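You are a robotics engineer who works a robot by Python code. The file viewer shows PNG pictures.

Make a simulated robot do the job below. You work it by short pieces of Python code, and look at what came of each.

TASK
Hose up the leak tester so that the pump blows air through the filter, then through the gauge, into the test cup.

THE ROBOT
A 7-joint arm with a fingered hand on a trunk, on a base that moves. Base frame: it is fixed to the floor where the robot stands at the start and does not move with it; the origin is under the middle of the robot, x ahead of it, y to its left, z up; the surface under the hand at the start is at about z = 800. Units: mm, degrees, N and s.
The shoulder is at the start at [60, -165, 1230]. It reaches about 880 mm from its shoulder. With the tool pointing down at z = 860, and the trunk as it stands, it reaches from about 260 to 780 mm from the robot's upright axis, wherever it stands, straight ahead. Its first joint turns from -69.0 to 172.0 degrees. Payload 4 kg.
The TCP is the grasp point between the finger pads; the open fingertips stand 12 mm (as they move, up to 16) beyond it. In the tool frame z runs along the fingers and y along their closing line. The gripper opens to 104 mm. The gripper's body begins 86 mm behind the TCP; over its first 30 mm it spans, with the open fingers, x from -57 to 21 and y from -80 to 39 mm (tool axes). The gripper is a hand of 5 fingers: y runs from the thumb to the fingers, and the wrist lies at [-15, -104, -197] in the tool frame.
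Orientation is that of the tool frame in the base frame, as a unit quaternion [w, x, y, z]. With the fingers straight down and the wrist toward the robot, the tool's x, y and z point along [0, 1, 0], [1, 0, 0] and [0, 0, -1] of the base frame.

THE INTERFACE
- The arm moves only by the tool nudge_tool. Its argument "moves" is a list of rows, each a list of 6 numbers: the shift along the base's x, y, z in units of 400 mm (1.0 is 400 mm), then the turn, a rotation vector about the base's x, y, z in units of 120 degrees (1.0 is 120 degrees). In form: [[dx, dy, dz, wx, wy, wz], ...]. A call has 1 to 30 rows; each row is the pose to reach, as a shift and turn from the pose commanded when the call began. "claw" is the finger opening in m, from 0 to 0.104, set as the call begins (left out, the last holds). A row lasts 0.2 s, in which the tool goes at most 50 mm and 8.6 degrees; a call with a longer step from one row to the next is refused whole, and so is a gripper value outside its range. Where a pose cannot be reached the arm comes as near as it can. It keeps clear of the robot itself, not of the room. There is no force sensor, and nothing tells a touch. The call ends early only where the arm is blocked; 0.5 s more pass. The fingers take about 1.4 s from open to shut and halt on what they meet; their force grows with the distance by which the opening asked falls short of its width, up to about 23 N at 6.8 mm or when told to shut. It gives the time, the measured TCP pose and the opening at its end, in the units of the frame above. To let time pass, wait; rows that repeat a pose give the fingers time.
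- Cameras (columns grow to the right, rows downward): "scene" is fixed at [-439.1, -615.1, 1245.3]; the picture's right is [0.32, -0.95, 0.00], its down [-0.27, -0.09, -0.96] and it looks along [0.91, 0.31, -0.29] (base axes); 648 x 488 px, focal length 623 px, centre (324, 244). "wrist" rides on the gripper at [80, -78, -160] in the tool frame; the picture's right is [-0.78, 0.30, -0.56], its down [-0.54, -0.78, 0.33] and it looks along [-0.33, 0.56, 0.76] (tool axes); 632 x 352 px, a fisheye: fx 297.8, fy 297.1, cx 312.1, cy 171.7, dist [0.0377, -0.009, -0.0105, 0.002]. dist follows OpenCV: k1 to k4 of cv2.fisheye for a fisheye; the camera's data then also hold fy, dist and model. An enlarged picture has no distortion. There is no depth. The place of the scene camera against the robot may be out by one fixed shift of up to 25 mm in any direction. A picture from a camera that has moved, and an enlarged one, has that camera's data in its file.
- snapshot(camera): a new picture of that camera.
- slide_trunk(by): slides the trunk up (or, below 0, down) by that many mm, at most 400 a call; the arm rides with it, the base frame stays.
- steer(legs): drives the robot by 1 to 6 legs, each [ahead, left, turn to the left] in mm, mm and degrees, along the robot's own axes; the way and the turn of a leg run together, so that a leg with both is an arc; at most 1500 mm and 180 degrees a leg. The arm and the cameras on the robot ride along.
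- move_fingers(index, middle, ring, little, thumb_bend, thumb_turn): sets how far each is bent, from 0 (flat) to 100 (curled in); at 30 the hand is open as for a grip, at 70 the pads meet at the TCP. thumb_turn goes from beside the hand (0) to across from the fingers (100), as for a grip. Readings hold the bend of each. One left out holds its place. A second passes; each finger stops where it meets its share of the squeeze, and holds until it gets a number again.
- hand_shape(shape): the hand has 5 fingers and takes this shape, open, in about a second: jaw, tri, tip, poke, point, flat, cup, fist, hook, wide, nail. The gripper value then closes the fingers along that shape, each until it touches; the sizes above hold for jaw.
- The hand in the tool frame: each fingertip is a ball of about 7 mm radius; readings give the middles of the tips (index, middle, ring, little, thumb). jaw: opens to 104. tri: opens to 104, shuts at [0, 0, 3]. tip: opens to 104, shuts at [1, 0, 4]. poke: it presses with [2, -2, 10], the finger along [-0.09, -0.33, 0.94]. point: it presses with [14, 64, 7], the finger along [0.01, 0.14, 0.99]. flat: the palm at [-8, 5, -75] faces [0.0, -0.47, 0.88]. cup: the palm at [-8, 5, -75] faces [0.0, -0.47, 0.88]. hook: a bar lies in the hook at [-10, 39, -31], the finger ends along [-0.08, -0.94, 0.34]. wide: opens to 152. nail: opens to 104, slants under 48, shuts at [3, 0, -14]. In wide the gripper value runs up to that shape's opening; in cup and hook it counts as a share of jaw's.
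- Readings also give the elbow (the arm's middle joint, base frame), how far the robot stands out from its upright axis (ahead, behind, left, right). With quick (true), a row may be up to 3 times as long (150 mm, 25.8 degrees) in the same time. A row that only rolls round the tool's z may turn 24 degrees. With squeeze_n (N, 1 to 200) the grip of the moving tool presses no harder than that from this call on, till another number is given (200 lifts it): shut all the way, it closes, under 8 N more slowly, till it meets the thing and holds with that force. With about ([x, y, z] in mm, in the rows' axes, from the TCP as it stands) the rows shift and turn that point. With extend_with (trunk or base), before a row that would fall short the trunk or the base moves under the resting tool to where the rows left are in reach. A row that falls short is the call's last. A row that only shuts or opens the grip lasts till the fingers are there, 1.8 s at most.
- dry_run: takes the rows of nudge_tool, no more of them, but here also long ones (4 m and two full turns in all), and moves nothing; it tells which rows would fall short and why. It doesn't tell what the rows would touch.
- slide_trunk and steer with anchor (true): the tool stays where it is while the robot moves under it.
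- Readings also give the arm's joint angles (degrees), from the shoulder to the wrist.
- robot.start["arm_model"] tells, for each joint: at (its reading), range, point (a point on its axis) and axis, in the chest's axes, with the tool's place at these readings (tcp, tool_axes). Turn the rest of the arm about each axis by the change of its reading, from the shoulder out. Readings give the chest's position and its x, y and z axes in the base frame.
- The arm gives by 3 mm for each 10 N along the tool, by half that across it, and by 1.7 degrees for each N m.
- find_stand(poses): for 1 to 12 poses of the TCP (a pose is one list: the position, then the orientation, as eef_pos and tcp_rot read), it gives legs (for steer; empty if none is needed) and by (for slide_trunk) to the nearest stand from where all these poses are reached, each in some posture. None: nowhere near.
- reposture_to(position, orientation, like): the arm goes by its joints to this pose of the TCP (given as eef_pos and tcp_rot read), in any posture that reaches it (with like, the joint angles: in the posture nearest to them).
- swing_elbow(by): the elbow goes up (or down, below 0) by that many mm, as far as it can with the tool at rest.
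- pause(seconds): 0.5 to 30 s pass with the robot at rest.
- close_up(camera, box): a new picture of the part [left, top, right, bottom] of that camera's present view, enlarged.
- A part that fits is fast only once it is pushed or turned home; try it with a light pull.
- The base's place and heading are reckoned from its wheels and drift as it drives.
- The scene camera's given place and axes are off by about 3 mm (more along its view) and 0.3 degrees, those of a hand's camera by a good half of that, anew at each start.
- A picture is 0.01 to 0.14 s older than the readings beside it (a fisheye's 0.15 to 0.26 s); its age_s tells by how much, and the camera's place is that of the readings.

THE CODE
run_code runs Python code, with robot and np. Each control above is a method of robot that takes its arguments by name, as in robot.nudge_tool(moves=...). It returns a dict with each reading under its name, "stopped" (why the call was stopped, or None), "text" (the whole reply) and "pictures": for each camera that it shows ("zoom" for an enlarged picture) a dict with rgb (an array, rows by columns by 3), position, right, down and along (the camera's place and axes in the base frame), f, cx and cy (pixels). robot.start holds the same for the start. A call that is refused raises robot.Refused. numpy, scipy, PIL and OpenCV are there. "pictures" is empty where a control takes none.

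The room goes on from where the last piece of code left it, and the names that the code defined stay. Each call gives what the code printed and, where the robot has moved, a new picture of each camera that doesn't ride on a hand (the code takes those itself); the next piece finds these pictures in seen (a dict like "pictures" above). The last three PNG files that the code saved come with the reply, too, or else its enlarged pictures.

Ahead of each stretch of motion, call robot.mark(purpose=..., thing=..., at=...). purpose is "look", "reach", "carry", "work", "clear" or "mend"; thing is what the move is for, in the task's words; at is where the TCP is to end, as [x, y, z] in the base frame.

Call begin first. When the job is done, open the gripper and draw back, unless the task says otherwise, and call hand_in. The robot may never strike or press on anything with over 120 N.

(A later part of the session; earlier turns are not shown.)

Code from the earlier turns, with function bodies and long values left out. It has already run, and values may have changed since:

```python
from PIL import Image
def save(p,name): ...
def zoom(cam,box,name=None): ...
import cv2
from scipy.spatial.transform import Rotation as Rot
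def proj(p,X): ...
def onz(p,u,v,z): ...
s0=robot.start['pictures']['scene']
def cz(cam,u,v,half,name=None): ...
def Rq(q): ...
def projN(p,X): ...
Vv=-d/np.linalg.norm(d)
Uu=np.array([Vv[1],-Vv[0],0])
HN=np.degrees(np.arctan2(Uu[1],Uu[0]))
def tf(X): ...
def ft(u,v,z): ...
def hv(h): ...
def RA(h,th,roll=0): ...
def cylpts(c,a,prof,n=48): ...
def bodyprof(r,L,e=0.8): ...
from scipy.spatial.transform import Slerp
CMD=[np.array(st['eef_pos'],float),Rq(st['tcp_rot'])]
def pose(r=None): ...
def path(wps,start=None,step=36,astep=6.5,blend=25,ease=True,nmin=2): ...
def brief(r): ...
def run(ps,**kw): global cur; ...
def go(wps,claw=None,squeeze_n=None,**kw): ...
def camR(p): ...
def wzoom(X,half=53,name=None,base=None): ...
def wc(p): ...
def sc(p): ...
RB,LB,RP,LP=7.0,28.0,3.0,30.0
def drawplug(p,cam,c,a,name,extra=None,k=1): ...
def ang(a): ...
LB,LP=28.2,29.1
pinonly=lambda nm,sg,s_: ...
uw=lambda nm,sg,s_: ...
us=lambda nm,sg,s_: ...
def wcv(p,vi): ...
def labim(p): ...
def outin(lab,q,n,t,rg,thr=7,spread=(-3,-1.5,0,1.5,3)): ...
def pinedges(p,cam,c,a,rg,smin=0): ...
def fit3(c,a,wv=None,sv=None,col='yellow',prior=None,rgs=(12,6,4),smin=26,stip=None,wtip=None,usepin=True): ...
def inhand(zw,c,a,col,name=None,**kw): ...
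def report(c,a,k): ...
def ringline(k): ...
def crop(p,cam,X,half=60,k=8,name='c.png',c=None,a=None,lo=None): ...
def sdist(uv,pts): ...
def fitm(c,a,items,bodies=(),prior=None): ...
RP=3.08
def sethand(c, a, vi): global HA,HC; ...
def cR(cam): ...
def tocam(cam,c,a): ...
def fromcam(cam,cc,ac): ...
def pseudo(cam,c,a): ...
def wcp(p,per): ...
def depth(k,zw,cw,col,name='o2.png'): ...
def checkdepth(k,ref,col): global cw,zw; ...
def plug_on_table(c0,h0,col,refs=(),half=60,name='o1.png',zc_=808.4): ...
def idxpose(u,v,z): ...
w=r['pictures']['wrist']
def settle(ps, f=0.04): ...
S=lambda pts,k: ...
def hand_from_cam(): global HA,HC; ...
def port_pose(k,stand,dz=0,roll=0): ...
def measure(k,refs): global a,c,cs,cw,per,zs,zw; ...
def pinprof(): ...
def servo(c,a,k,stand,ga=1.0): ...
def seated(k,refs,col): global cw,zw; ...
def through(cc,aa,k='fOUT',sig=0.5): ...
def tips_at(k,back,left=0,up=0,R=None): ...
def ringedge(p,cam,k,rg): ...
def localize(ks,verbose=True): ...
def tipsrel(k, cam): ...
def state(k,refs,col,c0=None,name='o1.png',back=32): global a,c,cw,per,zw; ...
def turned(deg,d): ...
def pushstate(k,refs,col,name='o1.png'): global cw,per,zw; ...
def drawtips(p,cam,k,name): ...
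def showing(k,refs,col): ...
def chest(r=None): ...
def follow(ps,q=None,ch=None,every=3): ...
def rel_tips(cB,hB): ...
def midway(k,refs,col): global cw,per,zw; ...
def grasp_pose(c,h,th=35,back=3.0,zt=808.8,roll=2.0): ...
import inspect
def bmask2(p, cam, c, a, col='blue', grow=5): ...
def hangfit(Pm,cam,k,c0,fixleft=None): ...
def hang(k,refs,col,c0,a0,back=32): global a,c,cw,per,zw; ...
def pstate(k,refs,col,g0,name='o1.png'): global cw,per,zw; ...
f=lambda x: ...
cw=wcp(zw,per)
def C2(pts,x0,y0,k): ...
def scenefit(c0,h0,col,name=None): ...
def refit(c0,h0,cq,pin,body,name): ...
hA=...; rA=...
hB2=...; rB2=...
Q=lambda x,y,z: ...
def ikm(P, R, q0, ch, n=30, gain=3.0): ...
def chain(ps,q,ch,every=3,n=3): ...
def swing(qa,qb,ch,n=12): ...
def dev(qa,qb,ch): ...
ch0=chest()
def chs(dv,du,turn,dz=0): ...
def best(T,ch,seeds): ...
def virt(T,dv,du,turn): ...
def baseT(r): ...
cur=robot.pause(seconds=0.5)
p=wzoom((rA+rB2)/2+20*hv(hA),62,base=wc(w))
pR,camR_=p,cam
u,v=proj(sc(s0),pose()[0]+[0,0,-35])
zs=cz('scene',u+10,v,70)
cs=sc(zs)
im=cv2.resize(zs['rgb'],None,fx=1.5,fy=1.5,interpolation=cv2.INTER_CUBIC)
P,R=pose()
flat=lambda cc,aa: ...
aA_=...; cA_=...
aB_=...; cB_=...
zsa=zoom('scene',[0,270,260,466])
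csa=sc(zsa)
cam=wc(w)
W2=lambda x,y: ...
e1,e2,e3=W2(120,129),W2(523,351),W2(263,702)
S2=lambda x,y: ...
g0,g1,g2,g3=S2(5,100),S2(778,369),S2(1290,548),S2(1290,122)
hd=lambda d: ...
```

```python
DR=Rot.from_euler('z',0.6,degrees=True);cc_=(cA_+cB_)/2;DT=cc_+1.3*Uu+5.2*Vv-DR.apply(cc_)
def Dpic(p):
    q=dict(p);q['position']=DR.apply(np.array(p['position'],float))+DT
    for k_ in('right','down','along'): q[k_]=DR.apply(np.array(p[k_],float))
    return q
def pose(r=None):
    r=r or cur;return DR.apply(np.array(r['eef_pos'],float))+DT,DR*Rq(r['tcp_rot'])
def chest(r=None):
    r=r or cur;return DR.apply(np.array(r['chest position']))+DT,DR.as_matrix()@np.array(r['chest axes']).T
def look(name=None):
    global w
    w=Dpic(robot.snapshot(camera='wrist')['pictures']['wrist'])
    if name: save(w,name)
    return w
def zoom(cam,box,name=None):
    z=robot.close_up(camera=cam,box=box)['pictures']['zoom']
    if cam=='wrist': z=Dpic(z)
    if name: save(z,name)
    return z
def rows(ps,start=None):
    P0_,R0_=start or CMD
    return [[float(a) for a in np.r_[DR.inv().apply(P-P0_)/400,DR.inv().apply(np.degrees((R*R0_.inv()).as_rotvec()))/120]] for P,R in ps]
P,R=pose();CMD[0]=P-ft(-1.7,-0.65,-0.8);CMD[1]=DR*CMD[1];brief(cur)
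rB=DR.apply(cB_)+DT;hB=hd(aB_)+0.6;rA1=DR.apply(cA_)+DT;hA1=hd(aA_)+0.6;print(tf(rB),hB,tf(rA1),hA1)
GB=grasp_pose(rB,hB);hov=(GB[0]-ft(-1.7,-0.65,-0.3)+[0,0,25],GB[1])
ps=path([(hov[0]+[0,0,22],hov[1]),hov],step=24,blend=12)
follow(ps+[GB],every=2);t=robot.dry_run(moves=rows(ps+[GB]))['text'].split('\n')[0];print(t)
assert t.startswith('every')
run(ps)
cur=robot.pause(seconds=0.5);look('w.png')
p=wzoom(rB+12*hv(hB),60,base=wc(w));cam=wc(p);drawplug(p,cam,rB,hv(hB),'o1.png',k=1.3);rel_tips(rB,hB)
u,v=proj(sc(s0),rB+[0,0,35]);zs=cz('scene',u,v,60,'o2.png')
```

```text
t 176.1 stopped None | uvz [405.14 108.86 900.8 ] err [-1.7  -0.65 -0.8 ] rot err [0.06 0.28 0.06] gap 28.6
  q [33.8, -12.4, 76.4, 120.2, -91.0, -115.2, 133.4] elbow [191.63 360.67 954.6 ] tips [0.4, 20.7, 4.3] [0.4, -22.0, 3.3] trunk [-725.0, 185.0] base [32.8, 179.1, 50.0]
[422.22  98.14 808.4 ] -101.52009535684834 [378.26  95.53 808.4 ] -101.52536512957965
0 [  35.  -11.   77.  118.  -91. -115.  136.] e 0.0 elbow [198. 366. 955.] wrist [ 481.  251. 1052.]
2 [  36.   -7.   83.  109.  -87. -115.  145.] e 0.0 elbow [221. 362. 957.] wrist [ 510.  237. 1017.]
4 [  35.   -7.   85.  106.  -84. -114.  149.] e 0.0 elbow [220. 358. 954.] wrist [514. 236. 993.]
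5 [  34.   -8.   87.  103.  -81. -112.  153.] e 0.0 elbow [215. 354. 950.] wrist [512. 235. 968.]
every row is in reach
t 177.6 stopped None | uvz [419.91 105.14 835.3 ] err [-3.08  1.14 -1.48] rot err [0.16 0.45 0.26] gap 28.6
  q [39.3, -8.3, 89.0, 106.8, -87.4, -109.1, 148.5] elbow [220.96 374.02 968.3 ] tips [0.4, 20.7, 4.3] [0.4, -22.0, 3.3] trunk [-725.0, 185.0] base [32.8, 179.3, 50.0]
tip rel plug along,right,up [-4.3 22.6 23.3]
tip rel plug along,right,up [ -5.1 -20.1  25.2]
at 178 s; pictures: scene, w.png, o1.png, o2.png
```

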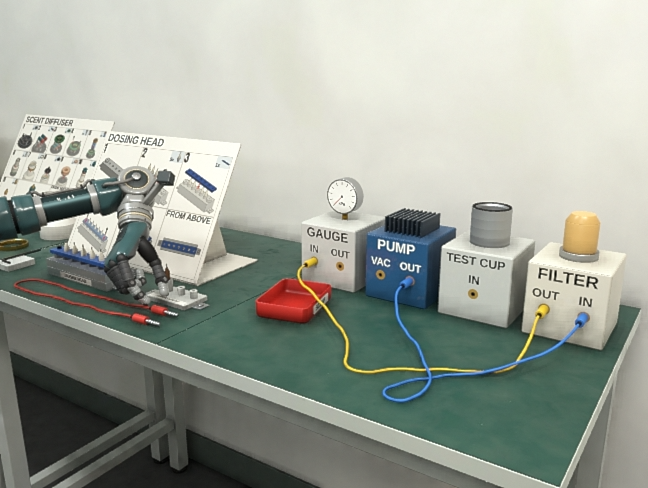

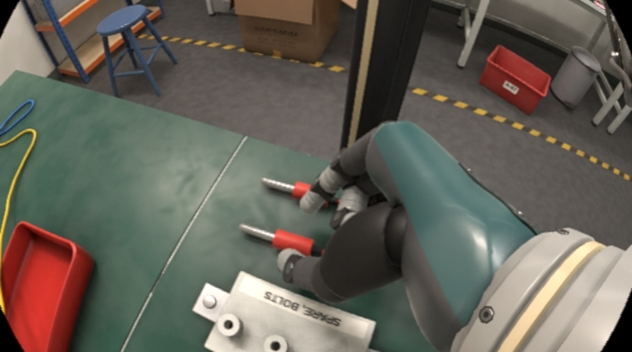

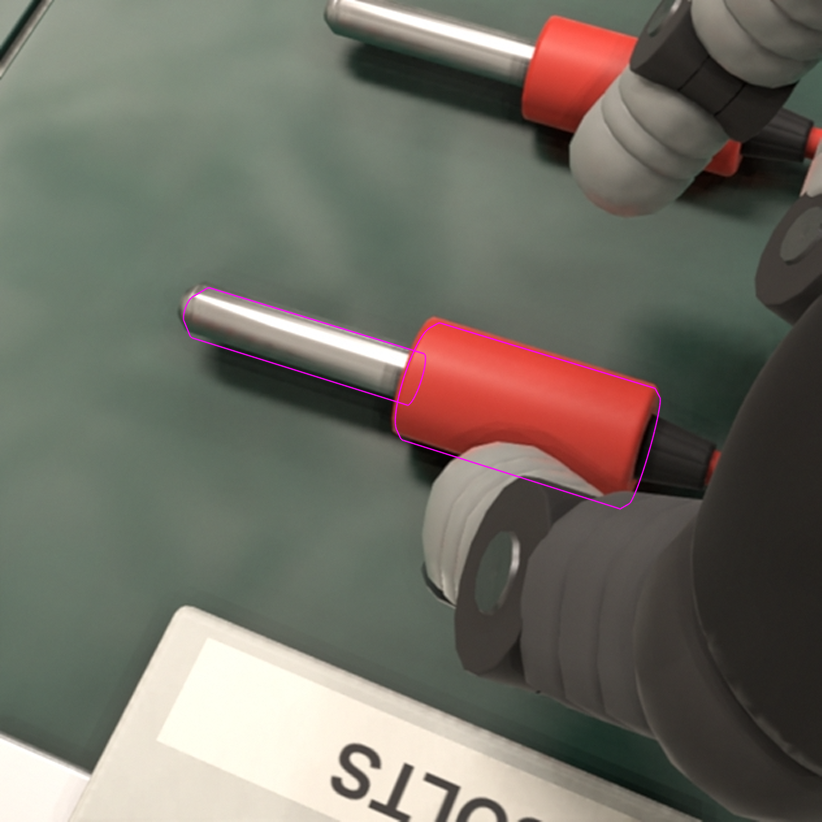

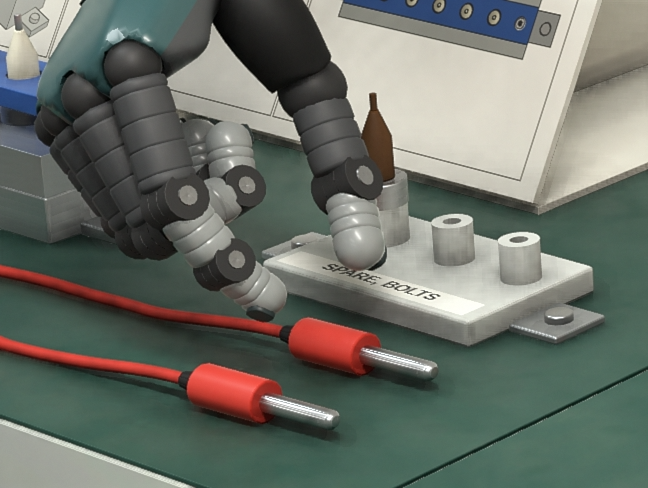

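```python
aB=hv(hB);rB_=np.array([aB[1],-aB[0],0]);P0,R0=CMD[0].copy(),CMD[1]
T=(P0+2.6*aB-0.6*rB_+[0,0,-23.8],R0)
go([(T[0]+[0,0,12],R0),T],step=12,blend=6,claw=0.024)
cur=robot.pause(seconds=0.5)
look('w.png')
c3,h3,_=plug_on_table(rB,hB,'red',[],half=60,name='o1.png');rel_tips(c3,h3);rel_tips(rB,hB)
u,v=proj(sc(s0),rB+[0,0,25]);zs=cz('scene',u,v,54,'o2.png')
```

```text
t 179.1 stopped None | uvz [421.41 100.57 812.3 ] err [-2.35 -0.87 -0.68] rot err [0.05 0.36 0.2 ] gap 22.7
  q [43.3, -7.7, 95.9, 103.9, -89.0, -101.8, 151.0] elbow [235.14 386.67 982.8 ] tips [0.1, 18.1, 3.9] [-0.4, -19.5, 3.7] trunk [-725.0, 185.0] base [32.8, 179.3, 50.0]
plug [432.59 -15.1  808.4 ] uv [421.45  98.71 808.4 ] heading -101.58094259171233 table -86.39924548671698 res 1.0279887612338428
tip rel plug along,right,up [ 0.6 18.   0.3]
tip rel plug along,right,up [ -0.  -19.8   2.6]
tip rel plug along,right,up [-0.1 18.8  0.3]
tip rel plug along,right,up [ -0.6 -19.1   2.6]
at 180 s; pictures: scene, w.png, o1.png, o2.png
```

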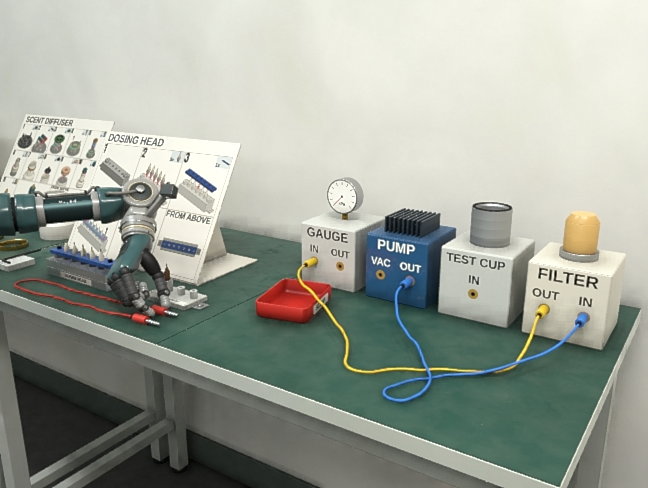

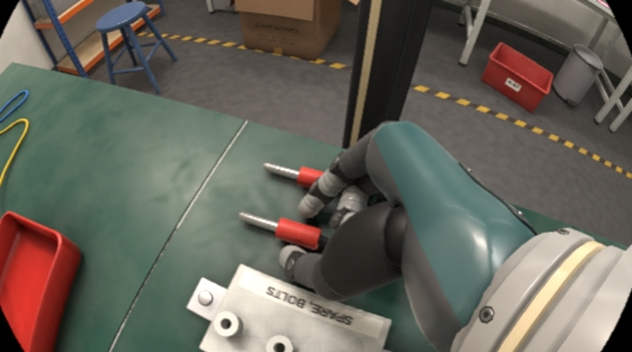

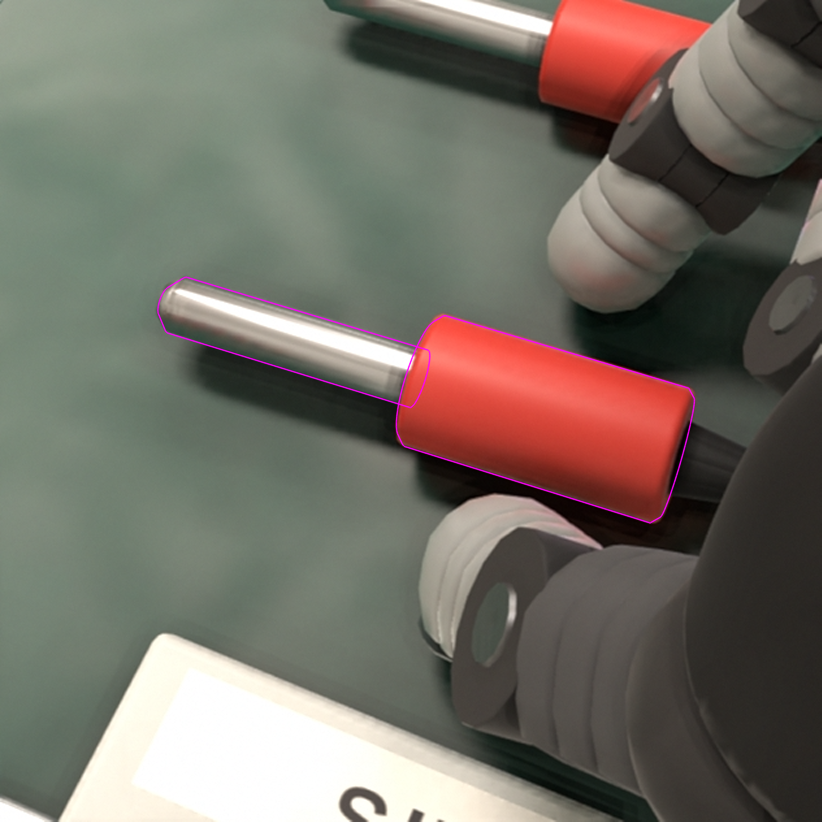

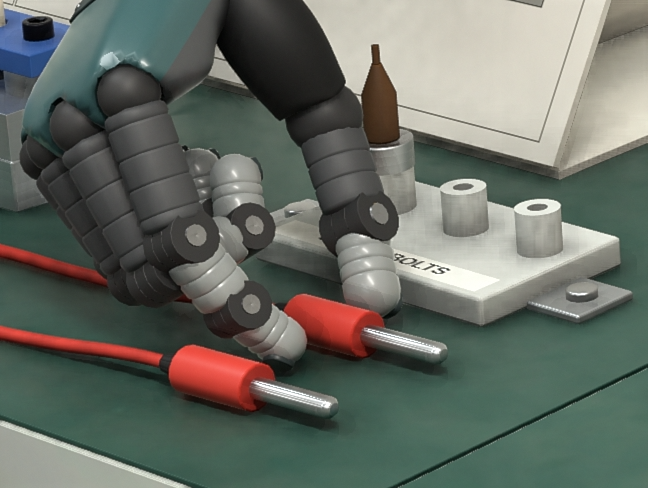

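```python
P0,R0=CMD[0].copy(),CMD[1]
T=(P0-0.8*aB+0.3*rB_+[0,0,-0.7],R0)
run([T]*5,claw=0.0,squeeze_n=13)
cur=robot.pause(seconds=0.5)
look()
p=wzoom(c3+12*hv(h3),60,base=wc(w));cam=wc(p);drawplug(p,cam,c3,hv(h3),'o1.png',k=1.3);rel_tips(c3,h3)
u,v=proj(sc(s0),rB+[0,0,5]);zs=cz('scene',u,v,54);cs=sc(zs);drawplug(zs,cs,rB,hv(hB),'o2.png',k=1.5)
```

```text
t 181.1 stopped None | uvz [421.5 100.6 811.9] err [-1.9  -1.62 -0.38] rot err [0.16 0.4  0.11] gap 7.8
  q [44.9, -7.5, 97.5, 103.7, -90.2, -100.1, 151.1] elbow [236.5  393.88 988.  ] tips [1.2, 10.2, 4.4] [0.3, -12.7, 2.6] trunk [-725.0, 185.0] base [32.8, 179.3, 50.0]
tip rel plug along,right,up [ 2.7 10.2  2. ]
tip rel plug along,right,up [ -0.2 -12.9   1.8]
at 182 s; pictures: scene, o1.png, o2.png
```

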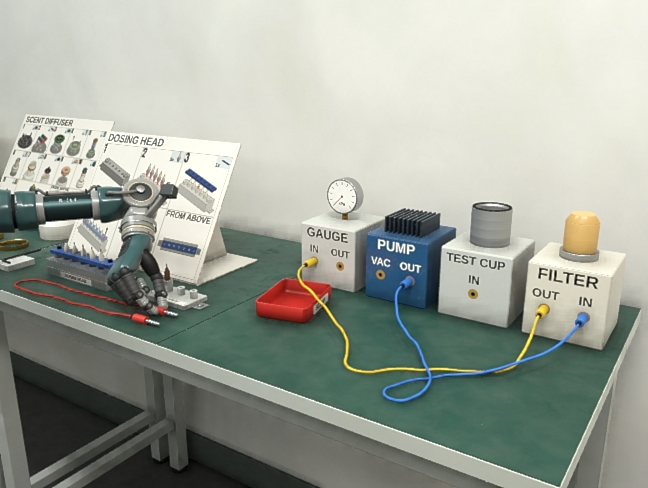

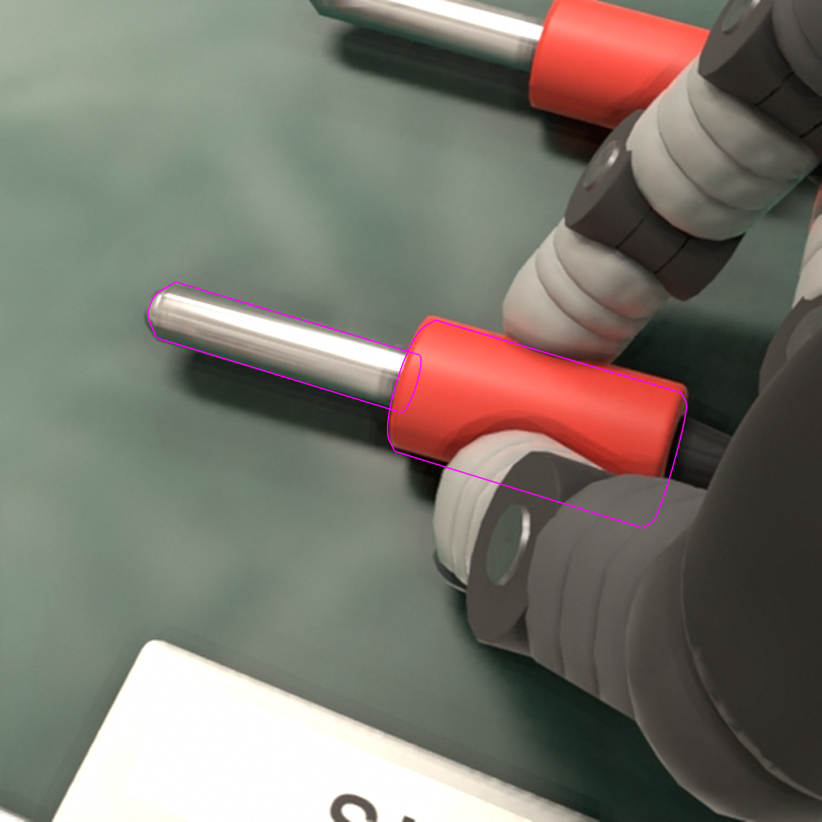

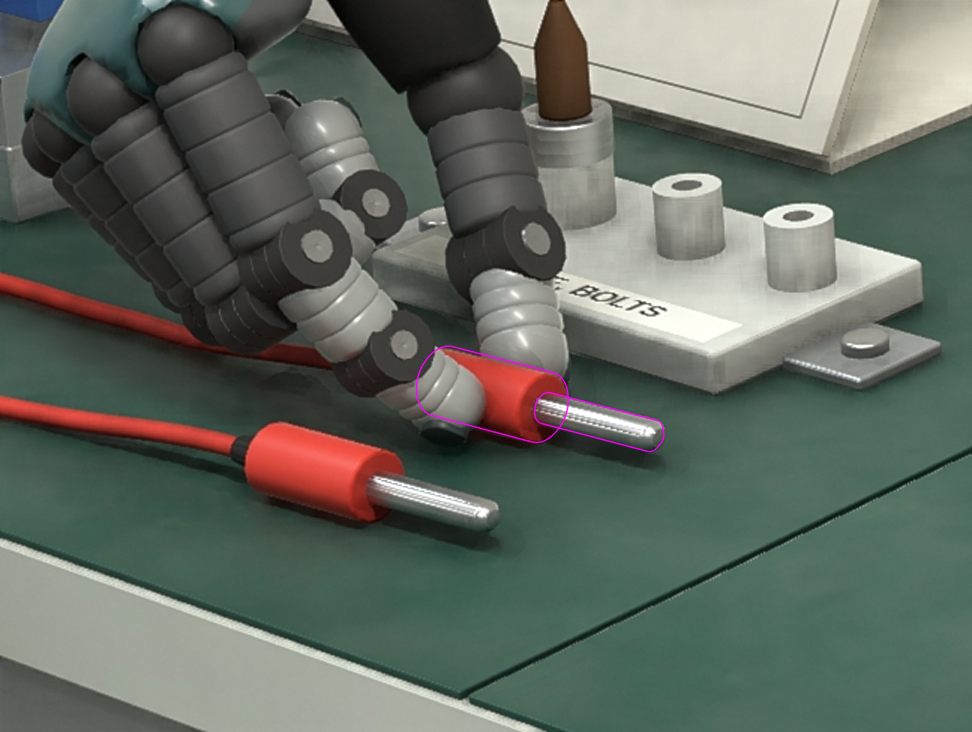

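```python
pin=np.array(S([(146,317),(180,287),(403,349),(163,342),(388,407)],1.3));body=np.array(S([(445,321),(665,382),(388,432),(402,365),(410,456)],1.3))
c,a=fitm(c3,hv(h3),[(cam,'pin',pin,1.0),(cam,'body',body,1.0)],prior=lambda cc,aa:[(cc[2]-808.4)/0.1,aa[2]/0.005])
print(tf(c),ang(a));CC,CA=tocam(cam,c,a);hand_from_cam()
P0,R0=CMD[0].copy(),CMD[1]
Pf,Rf=port_pose('gOUT',20,dz=5);Pf=Pf-ft(-2,0,-0.5);print(tf(Pf))
Rz_=lambda d:Rot.from_euler('z',d,degrees=True)
wps=[(P0+[0,0,24]+3*aB,R0),(ft(432,10,858),Rz_(-72)*Rf),(ft(480,-70,870),Rz_(-45)*Rf),(ft(570,-106,872),Rz_(-12)*Rf),(Pf,Rf)]
ps=path(wps,step=24,astep=6.0,blend=22);print(len(ps))
allp=ps+[port_pose('gOUT',-32)];follow(allp);t=robot.dry_run(moves=rows(allp))['text'].split('\n')[0];print(t);assert t.startswith('every')
robot.mark(purpose='carry',thing='red hose plug to gauge OUT',at=[float(x) for x in port_pose('gOUT',-9)[0]])
run(ps)
cur=robot.pause(seconds=0.5)
measure('gOUT',['gOUT','pVAC','gIN'])
```

```text
res [ 0.4 -0.5  0.1 -0.8 -0.4]
   res [ 0.3  0.3  0.  -0.4  1.2]
   res [0.1 0.3]
[421.12  98.64 808.41] [-100.58    0.08]
in hand [-0.92 -0.65  4.41] [ 0.82 -0.01  0.57]
[ 632.32 -107.96  861.18]
20
0 [  45.   -7.   97.  103.  -91. -101.  151.] e 0.0 elbow [240. 397. 990.] wrist [514. 233. 975.]
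3 [ 43.  -5.  96. 109. -91. -97. 138.] e 0.0 elbow [246. 383. 980.] wrist [ 506.  197. 1002.]
6 [ 37.  -2.  97. 114. -85. -89. 121.] e 0.0 elbow [249. 352. 957.] wrist [ 490.  149. 1014.]
9 [ 30.  -0.  99. 117. -72. -80. 103.] e 0.0 elbow [247. 316. 936.] wrist [ 472.  104. 1022.]
12 [ 24.   2. 100. 116. -56. -73.  87.] e 0.0 elbow [247. 277. 919.] wrist [ 467.   70. 1024.]
15 [ 16.   6. 101. 113. -38. -70.  73.] e 0.0 elbow [250. 228. 907.] wrist [ 472.   29. 1025.]
18 [ 11.  12.  99. 104. -27. -66.  66.] e 0.0 elbow [266. 185. 907.] wrist [ 505.    1. 1015.]
20 [ 12.  19.  97.  92. -30. -63.  69.] e 0.0 elbow [304. 173. 922.] wrist [ 559.   -2. 1009.]
every row is in reach
t 186.1 stopped None | uvz [ 629.42 -111.86  859.2 ] err [-2.89 -3.9  -1.98] rot err [-0.27  0.46  0.05] gap 7.1
  q [23.0, 14.8, 107.6, 103.9, -29.2, -59.2, 50.5] elbow [308.84 230.42 929.5 ] tips [0.7, 10.6, 3.5] [0.5, -12.8, 3.2] trunk [-725.0, 185.0] base [32.8, 179.3, 50.0]
rings [('gOUT', 48, 0.26), ('pVAC', 48, 0.5), ('gIN', 35, 0.16)] per [ 0.6   0.03  0.51 -0.03 -0.02  0.13]
tip rel port (in,left,up) [-21.64  -2.78   3.56] body [-64.84  -2.69   3.82] yaw,pitch [-0.12 -0.35]
at 187 s; pictures: scene, w.png, o1.png, o2.png
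```

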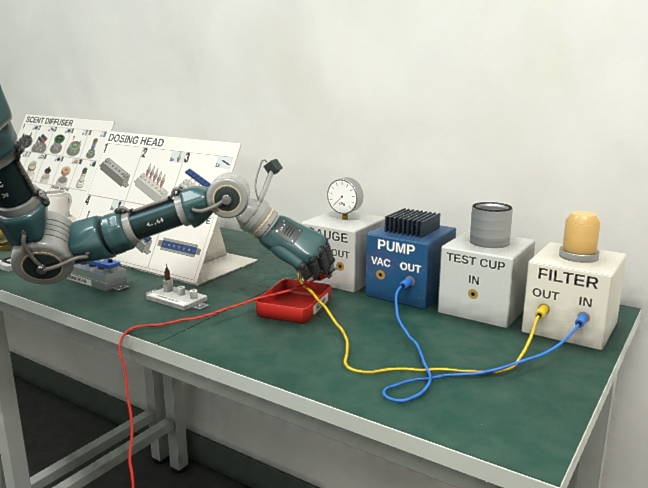

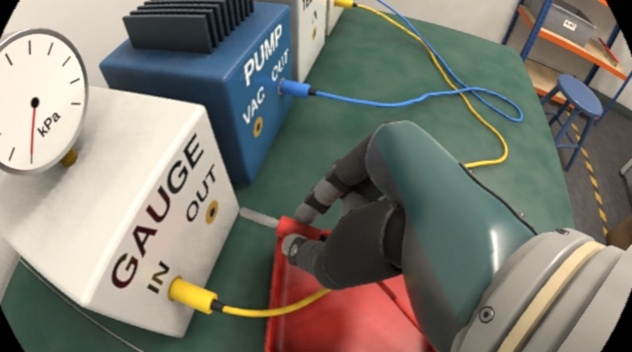

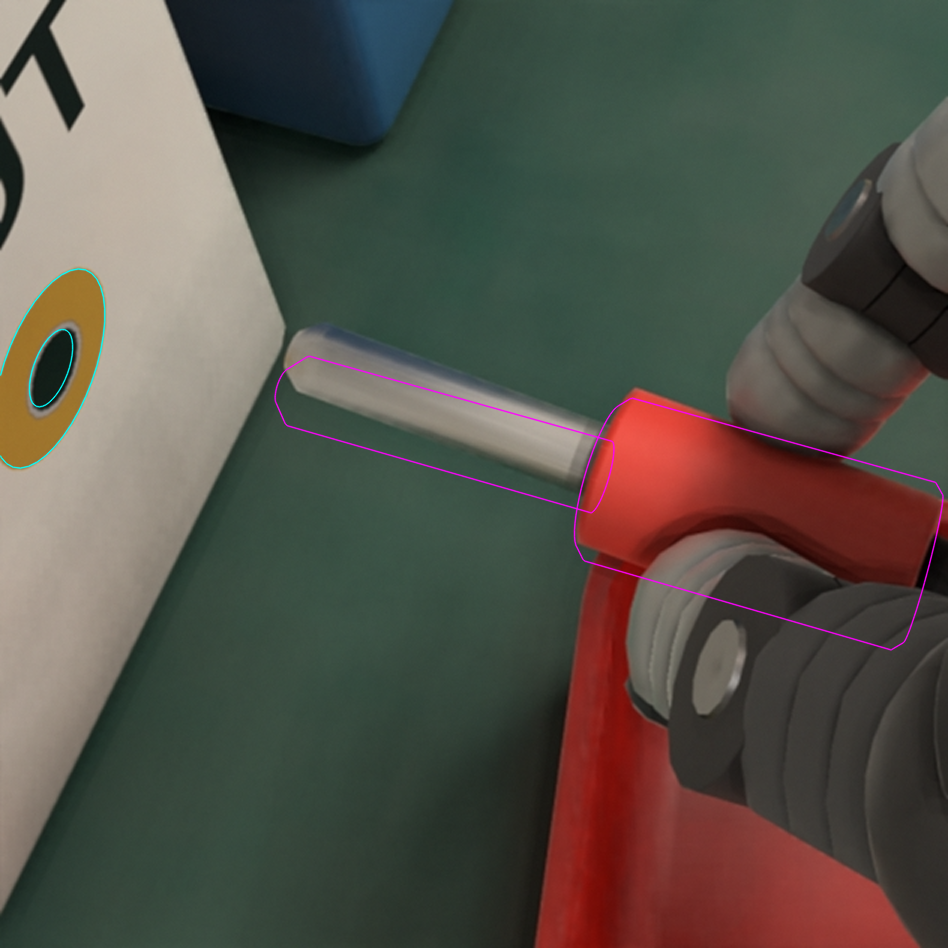

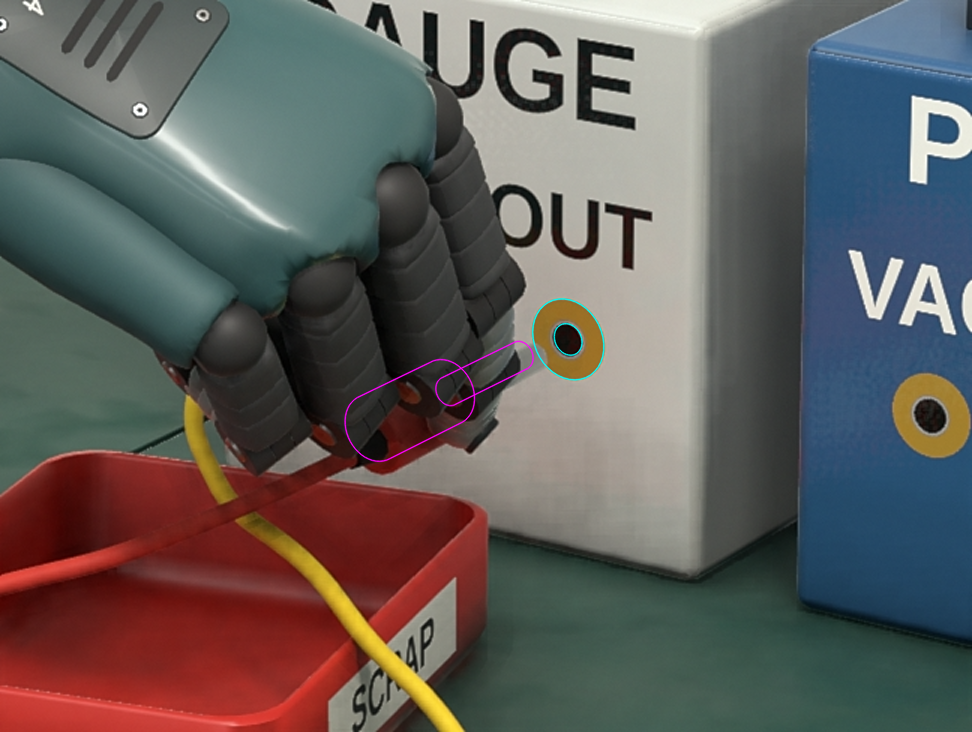

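```python
z=zoom('scene',[40,280,316,488]);cz_=sc(z);Image.fromarray(z['rgb']).resize((1100,828),Image.LANCZOS).save('o1.png')
def topuv(name,z=803,ur=(300,720),vr=(-640,250),s=1.4,boxes=None):
    H=int((ur[1]-ur[0])*s);W=int((vr[1]-vr[0])*s);us=ur[1]-np.arange(H)/s;vs=vr[1]-np.arange(W)/s
    U_,V_=np.meshgrid(us,vs,indexing='ij');X=U_[...,None]*Uu+V_[...,None]*Vv+[0,0,z];out=np.zeros((H,W,3),np.uint8)
    for b in boxes or [[0,200,230,373],[210,200,440,373],[418,230,648,403],[210,315,440,488],[418,315,648,488],[60,280,290,453]]:
        p=sc(zoom('scene',b));uv=projN(p,X).astype(np.float32);im=cv2.remap(p['rgb'],uv[...,0],uv[...,1],cv2.INTER_LINEAR)
        m=(uv[...,0]>0)&(uv[...,0]<647)&(uv[...,1]>0)&(uv[...,1]<487);out[m]=im[m]
    for u in range(300,ur[1],100):
        r=int((ur[1]-u)*s);cv2.putText(out,str(u),(2,r-3),0,0.45,(255,0,255),1)
        for v in range(-600,vr[1],100):
            c_=int((vr[1]-v)*s);cv2.drawMarker(out,(c_,r),(255,0,255),cv2.MARKER_CROSS,8,1)
            if u==700: cv2.putText(out,str(v),(c_-15,14),0,0.45,(255,0,255),1)
    if name: Image.fromarray(out).save(name)
    return out
topuv('o2.png');print(tf(chest()[0]),cur['stands out'])
```

```text
[  -7.55  180.31 1230.  ] [254.0, 240.0, 240.0, 723.0]
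at 192 s; pictures: o1.png, o2.png
```

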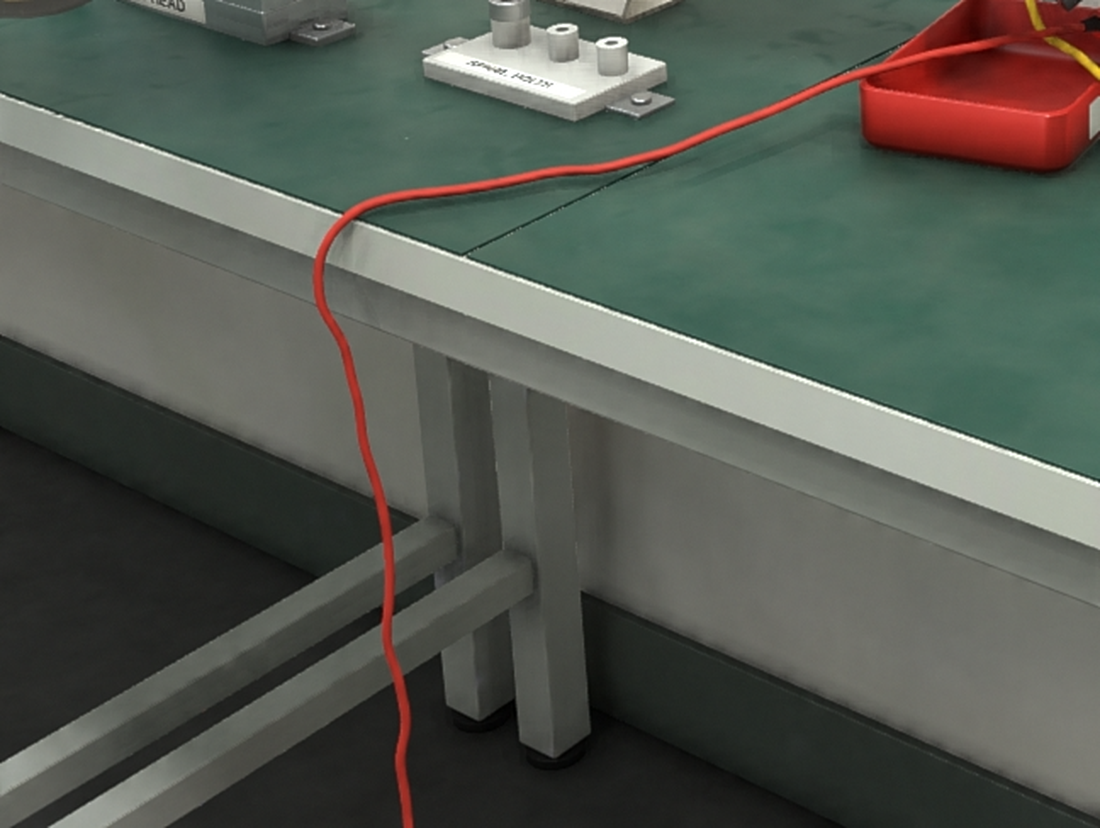

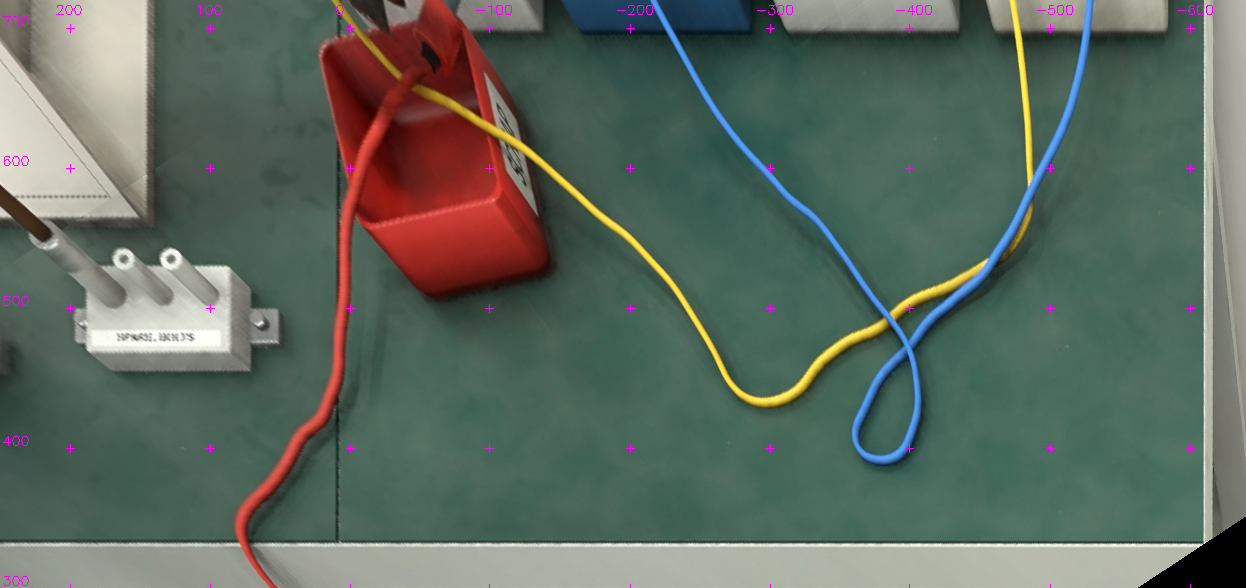

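```python
# present pose of the held plug
pin=np.array(S([(283,362),(330,324),(460,372),(595,421),(300,393),(440,440),(578,489)],1.5));body=np.array(S([(650,393),(720,417),(900,481),(575,535),(600,553),(608,425)],1.5))
crop(zs,cs,c+15*a,90,5,'o1.png')
c1,a1=fitm(c,a,[(cw,'pin',pin,1.0),(cw,'body',body,1.5),(cs,'pin',np.array(S([(547,358),(520,385)],1.5)),1.0),(cs,'body',np.array(S([(385,474),(420,459)],1.5)),1.0)])
report(c1,a1,'gOUT');drawplug(zs,cs,c1,a1,'o2.png',k=1.3);CC,CA=tocam(cw,c1,a1);hand_from_cam()
def RP_(h,el): return Rot.from_rotvec(-np.radians(el)*np.array([-hv(h+HN)[1],hv(h+HN)[0],0]))*RA(h+HN,35)
ch=chest();q0=np.array(cur['joint angles'])
def hann(n): t=np.arange(1,n+1)/n;return t-np.sin(2*np.pi*t)/(2*np.pi)
def trap(n,r):
    v=np.minimum(1,np.minimum(np.arange(n)+0.5,n-0.5-np.arange(n))/r);return np.cumsum(v)/v.sum()
def mix(A,B,sh,sz,sr):
    sl=Slerp([0,1],Rot.concatenate([A[1],B[1]]));d=B[0]-A[0]
    return [(A[0]+d*[h_,h_,z_],sl([min(max(r_,0),1)])[0]) for h_,z_,r_ in zip(sh,sz,sr)]
H1=(ft(340,-130,1635),RP_(-20,62));H2=(ft(635,-440,1625),RP_(-20,62))
m1=mix(CMD,H1,np.r_[hann(21),np.ones(5)],trap(26,4),trap(26,5));m2=mix(H1,H2,hann(20),hann(20),hann(20))
print(max(np.linalg.norm(m1[i+1][0]-m1[i][0]) for i in range(25)))
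q=chain(m1+m2,q0,ch,every=4,n=1)
print(robot.dry_run(moves=rows(m1[1::2]+m2[1::2]))['text'])
```

```text
crop origin 209 169 k 5
   res [ 1.2  0.7 -0.1 -0.4  1.2 -1.3 -2.1]
   res [-0.9 -0.6 -0.5  0.3  0.9 -2.2]
   res [0.4 1.2]
   res [-0.9 -0.2]
tip rel port (in,left,up) [-20.91  -6.27   3.52] body [-63.99  -4.03   1.23] yaw,pitch [-2.97  3.04]
in hand [-1.76  1.09  6.75] [0.85 0.04 0.52]
44.87489317903696
0 [ 25.  16. 108. 104. -30. -59.  49.] m 39 e 0.0 tcp [ 632. -108.  866.] elbow [318. 244. 936.] wrist [ 508.   -1. 1018.]
4 [ 35.  20. 108. 119. -29. -64.  38.] m 25 e 0.0 tcp [ 609. -110.  967.] elbow [357. 275. 971.] wrist [ 471.    5. 1101.]
8 [ 45.  30. 104. 140. -25. -80.  23.] m 4 e 0.0 tcp [ 527. -116. 1107.] elbow [ 415.  272. 1025.] wrist [ 372.   11. 1207.]
12 [  51.   60.   90.  144.  -32. -110.   11.] m 0 e 0.227 tcp [ 420. -124. 1248.] elbow [ 490.  153. 1135.] wrist [ 292.  -16. 1321.]
16 [ 132.   67.    1.  144.  -54. -113.   -0.] m 0 e 0.034 tcp [ 352. -129. 1389.] elbow [ 484.  117. 1333.] wrist [ 192.   17. 1418.]
20 [140.  50. -13. 130. -61. -97.  14.] m 14 e 0.0 tcp [ 340. -130. 1529.] elbow [ 450.  179. 1414.] wrist [ 184.   30. 1514.]
24 [142.  38. -13. 115. -66. -82.  26.] m 28 e 0.0 tcp [ 340. -130. 1631.] elbow [ 414.  222. 1455.] wrist [ 193.   34. 1593.]
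28 [141.  32.  -7. 114. -69. -75.  24.] m 29 e 0.0 tcp [ 346. -137. 1635.] elbow [ 395.  248. 1467.] wrist [ 200.   28. 1596.]
32 [144.  35.   3. 107. -62. -64.  24.] m 26 e 0.0 tcp [ 405. -199. 1633.] elbow [ 404.  221. 1465.] wrist [ 259.  -34. 1594.]
36 [156.  52.  -0.  82. -51. -52.  36.] m 14 e 0.0 tcp [ 517. -316. 1629.] elbow [ 435.  118. 1429.] wrist [ 370. -151. 1590.]
40 [170.  51.   0.  49. -67. -28.  46.] m 0 e 0.373 tcp [ 608. -412. 1626.] elbow [ 413.   76. 1443.] wrist [ 492. -179. 1620.]
44 [170.  52.   2.  40. -78. -22.  53.] m 0 e 0.697 tcp [ 635. -440. 1625.] elbow [ 416.   73. 1438.] wrist [ 540. -159. 1621.]
45 [170.  52.   2.  40. -78. -22.  53.] m 0 e 0.7 tcp [ 635. -440. 1625.] elbow [ 416.   73. 1438.] wrist [ 540. -159. 1621.]
would fall short: row 5, 6, 7, 8, 9, 10, 11, 12, 13, 14, 15 (row 5: joint 4 at its end (1 is at the shoulder); short by 12.0 mm and 1.0 degrees; another posture of the arm reaches the last pose; with extend_with the robot looks for a place from which the rows are in reach)
fingertips at the last pose, as now bent (base frame): [[488.0, -601.0, 1626.0], [451.0, -566.0, 1609.0], [448.0, -561.0, 1592.0], [445.0, -557.0, 1579.0], [494.0, -593.0, 1621.0]]
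at 195 s; pictures: scene, o1.png, o2.png
```

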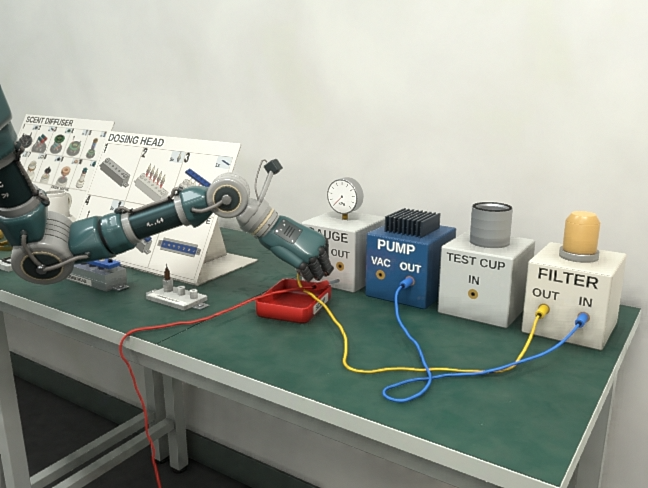

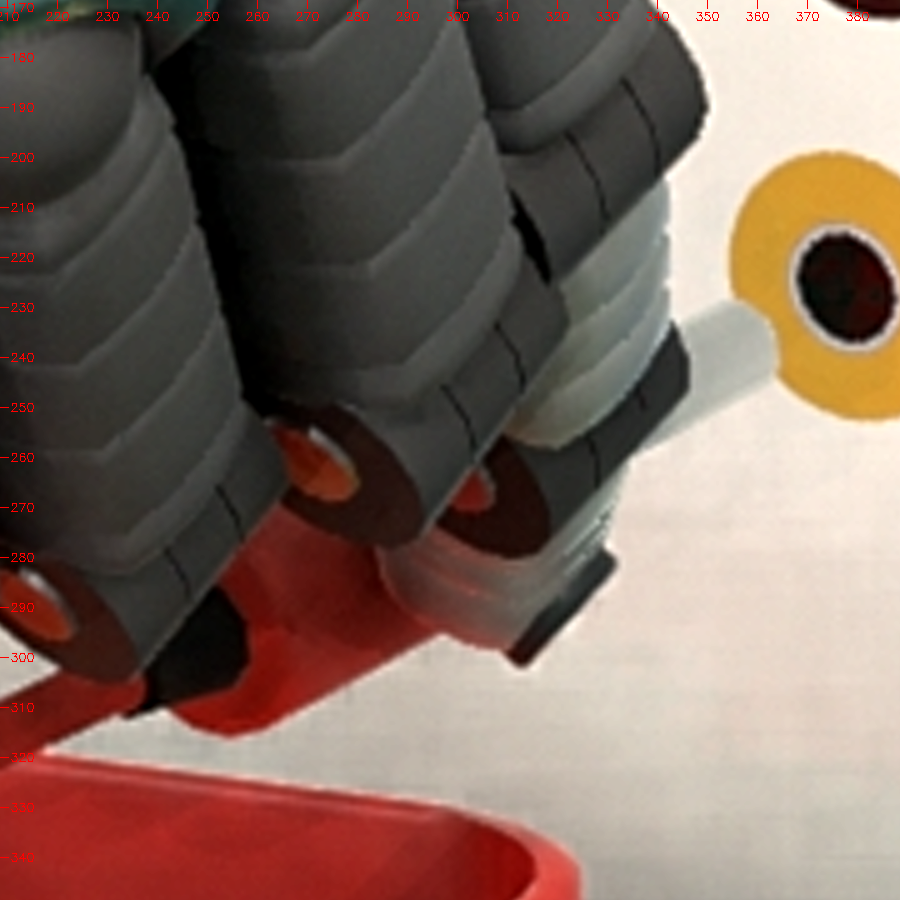

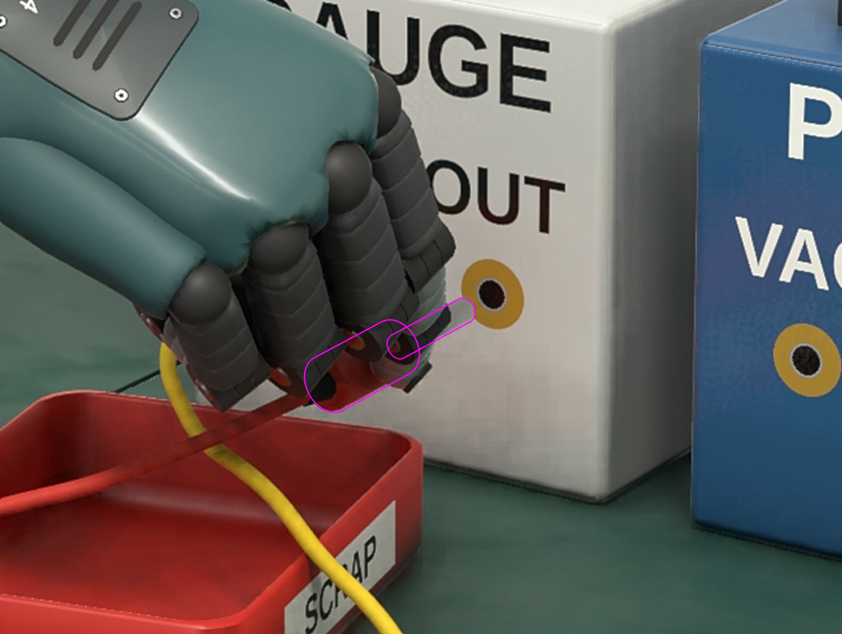

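```python
from scipy.interpolate import CubicSpline
L0=(ft(595,-135,960),RP_(-5,8));TOP=(ft(640,-435,1595),RP_(-5,55))
def lift_path(A,B):
    n=30;vz=np.interp(np.arange(n)+0.5,[0,3,13,20,30],[0.15,1,1,0.45,0.08]);sz=np.cumsum(vz)/vz.sum()
    return mix(A,B,np.r_[hann(18),np.ones(12)],sz,np.r_[trap(18,4),np.ones(12)])
m1=lift_path(L0,TOP);print('max step',max(np.linalg.norm(m1[i+1][0]-m1[i][0]) for i in range(29)))
# track on the bench, from the loose pin's tip to the port
trk=np.array([(630,-445),(560,-372),(490,-298),(430,-225),(395,-150),(402,-75),(455,-42),(530,-70),(600,-100),(640,-108)],float)
sk=np.r_[0,np.cumsum(np.linalg.norm(np.diff(trk,axis=0),axis=1))];cs_=CubicSpline(sk,trk);print('track',sk[-1])
def lay_pt(s,Ltot=787,aa=28):
    rem=Ltot-s;h=-aa+np.sqrt(aa*aa+rem*rem);x=aa*np.arccosh(1+h/aa);t=cs_(s,1);t/=np.linalg.norm(t);p=cs_(s)+x*t
    return ft(p[0],p[1],803+h)
for s_ in range(0,701,50): print(s_,np.round(tf(lay_pt(s_))))
q=np.array([22,9,-15,88,-34,-96,121.]);q=ikm(*L0,q,ch0)[0]
q=chain(m1,q,ch0,every=4,n=1)
lay=[(lay_pt(s_),RP_(-5,55*min(1,max(0,(lay_pt(s_)[2]-880)/500)))) for s_ in range(25,651,25)]
q=chain(lay,q,ch0,every=2,n=1)
```

```text
max step 46.68163292171
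track 715.0253251601112
0 [ 553. -363. 1562.]
50 [ 519. -329. 1513.]
100 [ 485. -294. 1463.]
150 [ 453. -259. 1413.]
200 [ 421. -223. 1363.]
250 [ 393. -184. 1313.]
300 [ 373. -140. 1263.]
350 [ 367.  -90. 1213.]
400 [ 382.  -37. 1163.]
450 [ 440.   -1. 1113.]
500 [ 516.  -15. 1063.]
550 [ 560.  -75. 1014.]
600 [ 595. -106.  964.]
650 [ 637. -115.  915.]
700 [ 676. -115.  866.]
0 [ 17.  -4.  -2. 112. -54. -98. 104.] m 17 e 0.0 tcp [ 595. -135.  970.] elbow [210. -91. 914.] wrist [ 458.  -18. 1103.]
4 [ 25.  -3.   2. 121. -55. -98.  94.] m 17 e 0.0 tcp [ 600. -171. 1082.] elbow [252. -83. 933.] wrist [ 443.  -53. 1188.]
8 [ 39.   5.  18. 124. -42. -91.  81.] m 20 e 0.0 tcp [ 618. -285. 1212.] elbow [ 328. -120.  980.] wrist [ 440. -165. 1277.]
12 [ 55.  17.  29. 113. -28. -82.  76.] m 31 e 0.0 tcp [ 635. -399. 1343.] elbow [ 392. -180. 1062.] wrist [ 447. -277. 1363.]
16 [ 68.  25.  26. 103. -25. -77.  79.] m 38 e 0.0 tcp [ 640. -435. 1453.] elbow [ 418. -216. 1136.] wrist [ 452. -313. 1439.]
20 [ 82.  24.  22.  94. -29. -77.  76.] m 38 e 0.0 tcp [ 640. -435. 1523.] elbow [ 433. -206. 1206.] wrist [ 453. -314. 1508.]
24 [ 90.  23.  20.  87. -33. -77.  75.] m 38 e 0.0 tcp [ 640. -435. 1567.] elbow [ 434. -201. 1252.] wrist [ 453. -314. 1552.]
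28 [ 95.  24.  18.  82. -34. -77.  75.] m 38 e 0.0 tcp [ 640. -435. 1592.] elbow [ 431. -203. 1277.] wrist [ 453. -314. 1577.]
29 [ 95.  24.  18.  82. -34. -77.  75.] m 38 e 0.0 tcp [ 640. -435. 1595.] elbow [ 430. -203. 1280.] wrist [ 453. -314. 1580.]
0 [ 85.  15.  16. 114. -40. -96.  66.] m 19 e 0.0 tcp [ 535. -346. 1538.] elbow [ 439. -149. 1225.] wrist [ 348. -225. 1523.]
2 [ 79.   8.  16. 128. -45. -99.  61.] m 16 e 0.0 tcp [ 502. -312. 1488.] elbow [ 434. -109. 1187.] wrist [ 314. -190. 1473.]
4 [  72.    1.   14.  140.  -52. -100.   57.] m 4 e 0.0 tcp [ 469. -277. 1438.] elbow [ 419.  -67. 1147.] wrist [ 281. -156. 1423.]
6 [ 63.  -8.   7. 144. -60. -98.  56.] m 0 e 0.17 tcp [ 437. -241. 1388.] elbow [ 387.  -22. 1098.] wrist [ 281. -112. 1387.]
8 [  53.  -12.   -7.  144.  -75. -102.   56.] m 0 e 0.334 tcp [ 406. -204. 1338.] elbow [ 348.   -3. 1049.] wrist [ 281.  -49. 1359.]
10 [  41.  -14.  -25.  144.  -92. -105.   61.] m 0 e 0.367 tcp [ 382. -163. 1288.] elbow [295.   4. 997.] wrist [ 257.   18. 1315.]
12 [  29.  -16.  -41.  144. -104. -108.   71.] m 0 e 0.276 tcp [ 368. -116. 1238.] elbow [233.   0. 954.] wrist [ 220.   62. 1269.]
14 [  18.  -17.  -48.  144. -106. -111.   84.] m 0 e 0.084 tcp [ 372.  -64. 1188.] elbow [176.  -5. 930.] wrist [ 201.   75. 1240.]
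16 [  12.  -19.  -44.  136.  -99. -111.   97.] m 4 e 0.0 tcp [ 404.  -14. 1138.] elbow [145.  -4. 925.] wrist [ 231.  106. 1213.]
18 [  15.  -18.  -30.  124.  -84. -108.  105.] m 5 e 0.0 tcp [ 481.   -3. 1088.] elbow [167. -10. 926.] wrist [ 315.  117. 1180.]
20 [  17.  -12.  -18.  118.  -70. -105.  107.] m 10 e 0.0 tcp [ 544.  -44. 1038.] elbow [193. -42. 921.] wrist [ 388.   74. 1147.]
22 [  16.   -7.   -9.  115.  -60. -100.  107.] m 15 e 0.0 tcp [576. -95. 989.] elbow [198. -71. 914.] wrist [ 431.   23. 1113.]
24 [ 20.  -4.  -4. 103. -53. -97. 110.] m 18 e 0.0 tcp [ 617. -112.  939.] elbow [221. -88. 919.] wrist [ 484.    4. 1077.]
25 [ 22.  -3.  -3.  96. -51. -95. 111.] m 20 e 0.0 tcp [ 637. -115.  915.] elbow [235. -88. 924.] wrist [ 512.    1. 1059.]
at 195 s; pictures: none, as the robot has not moved
```

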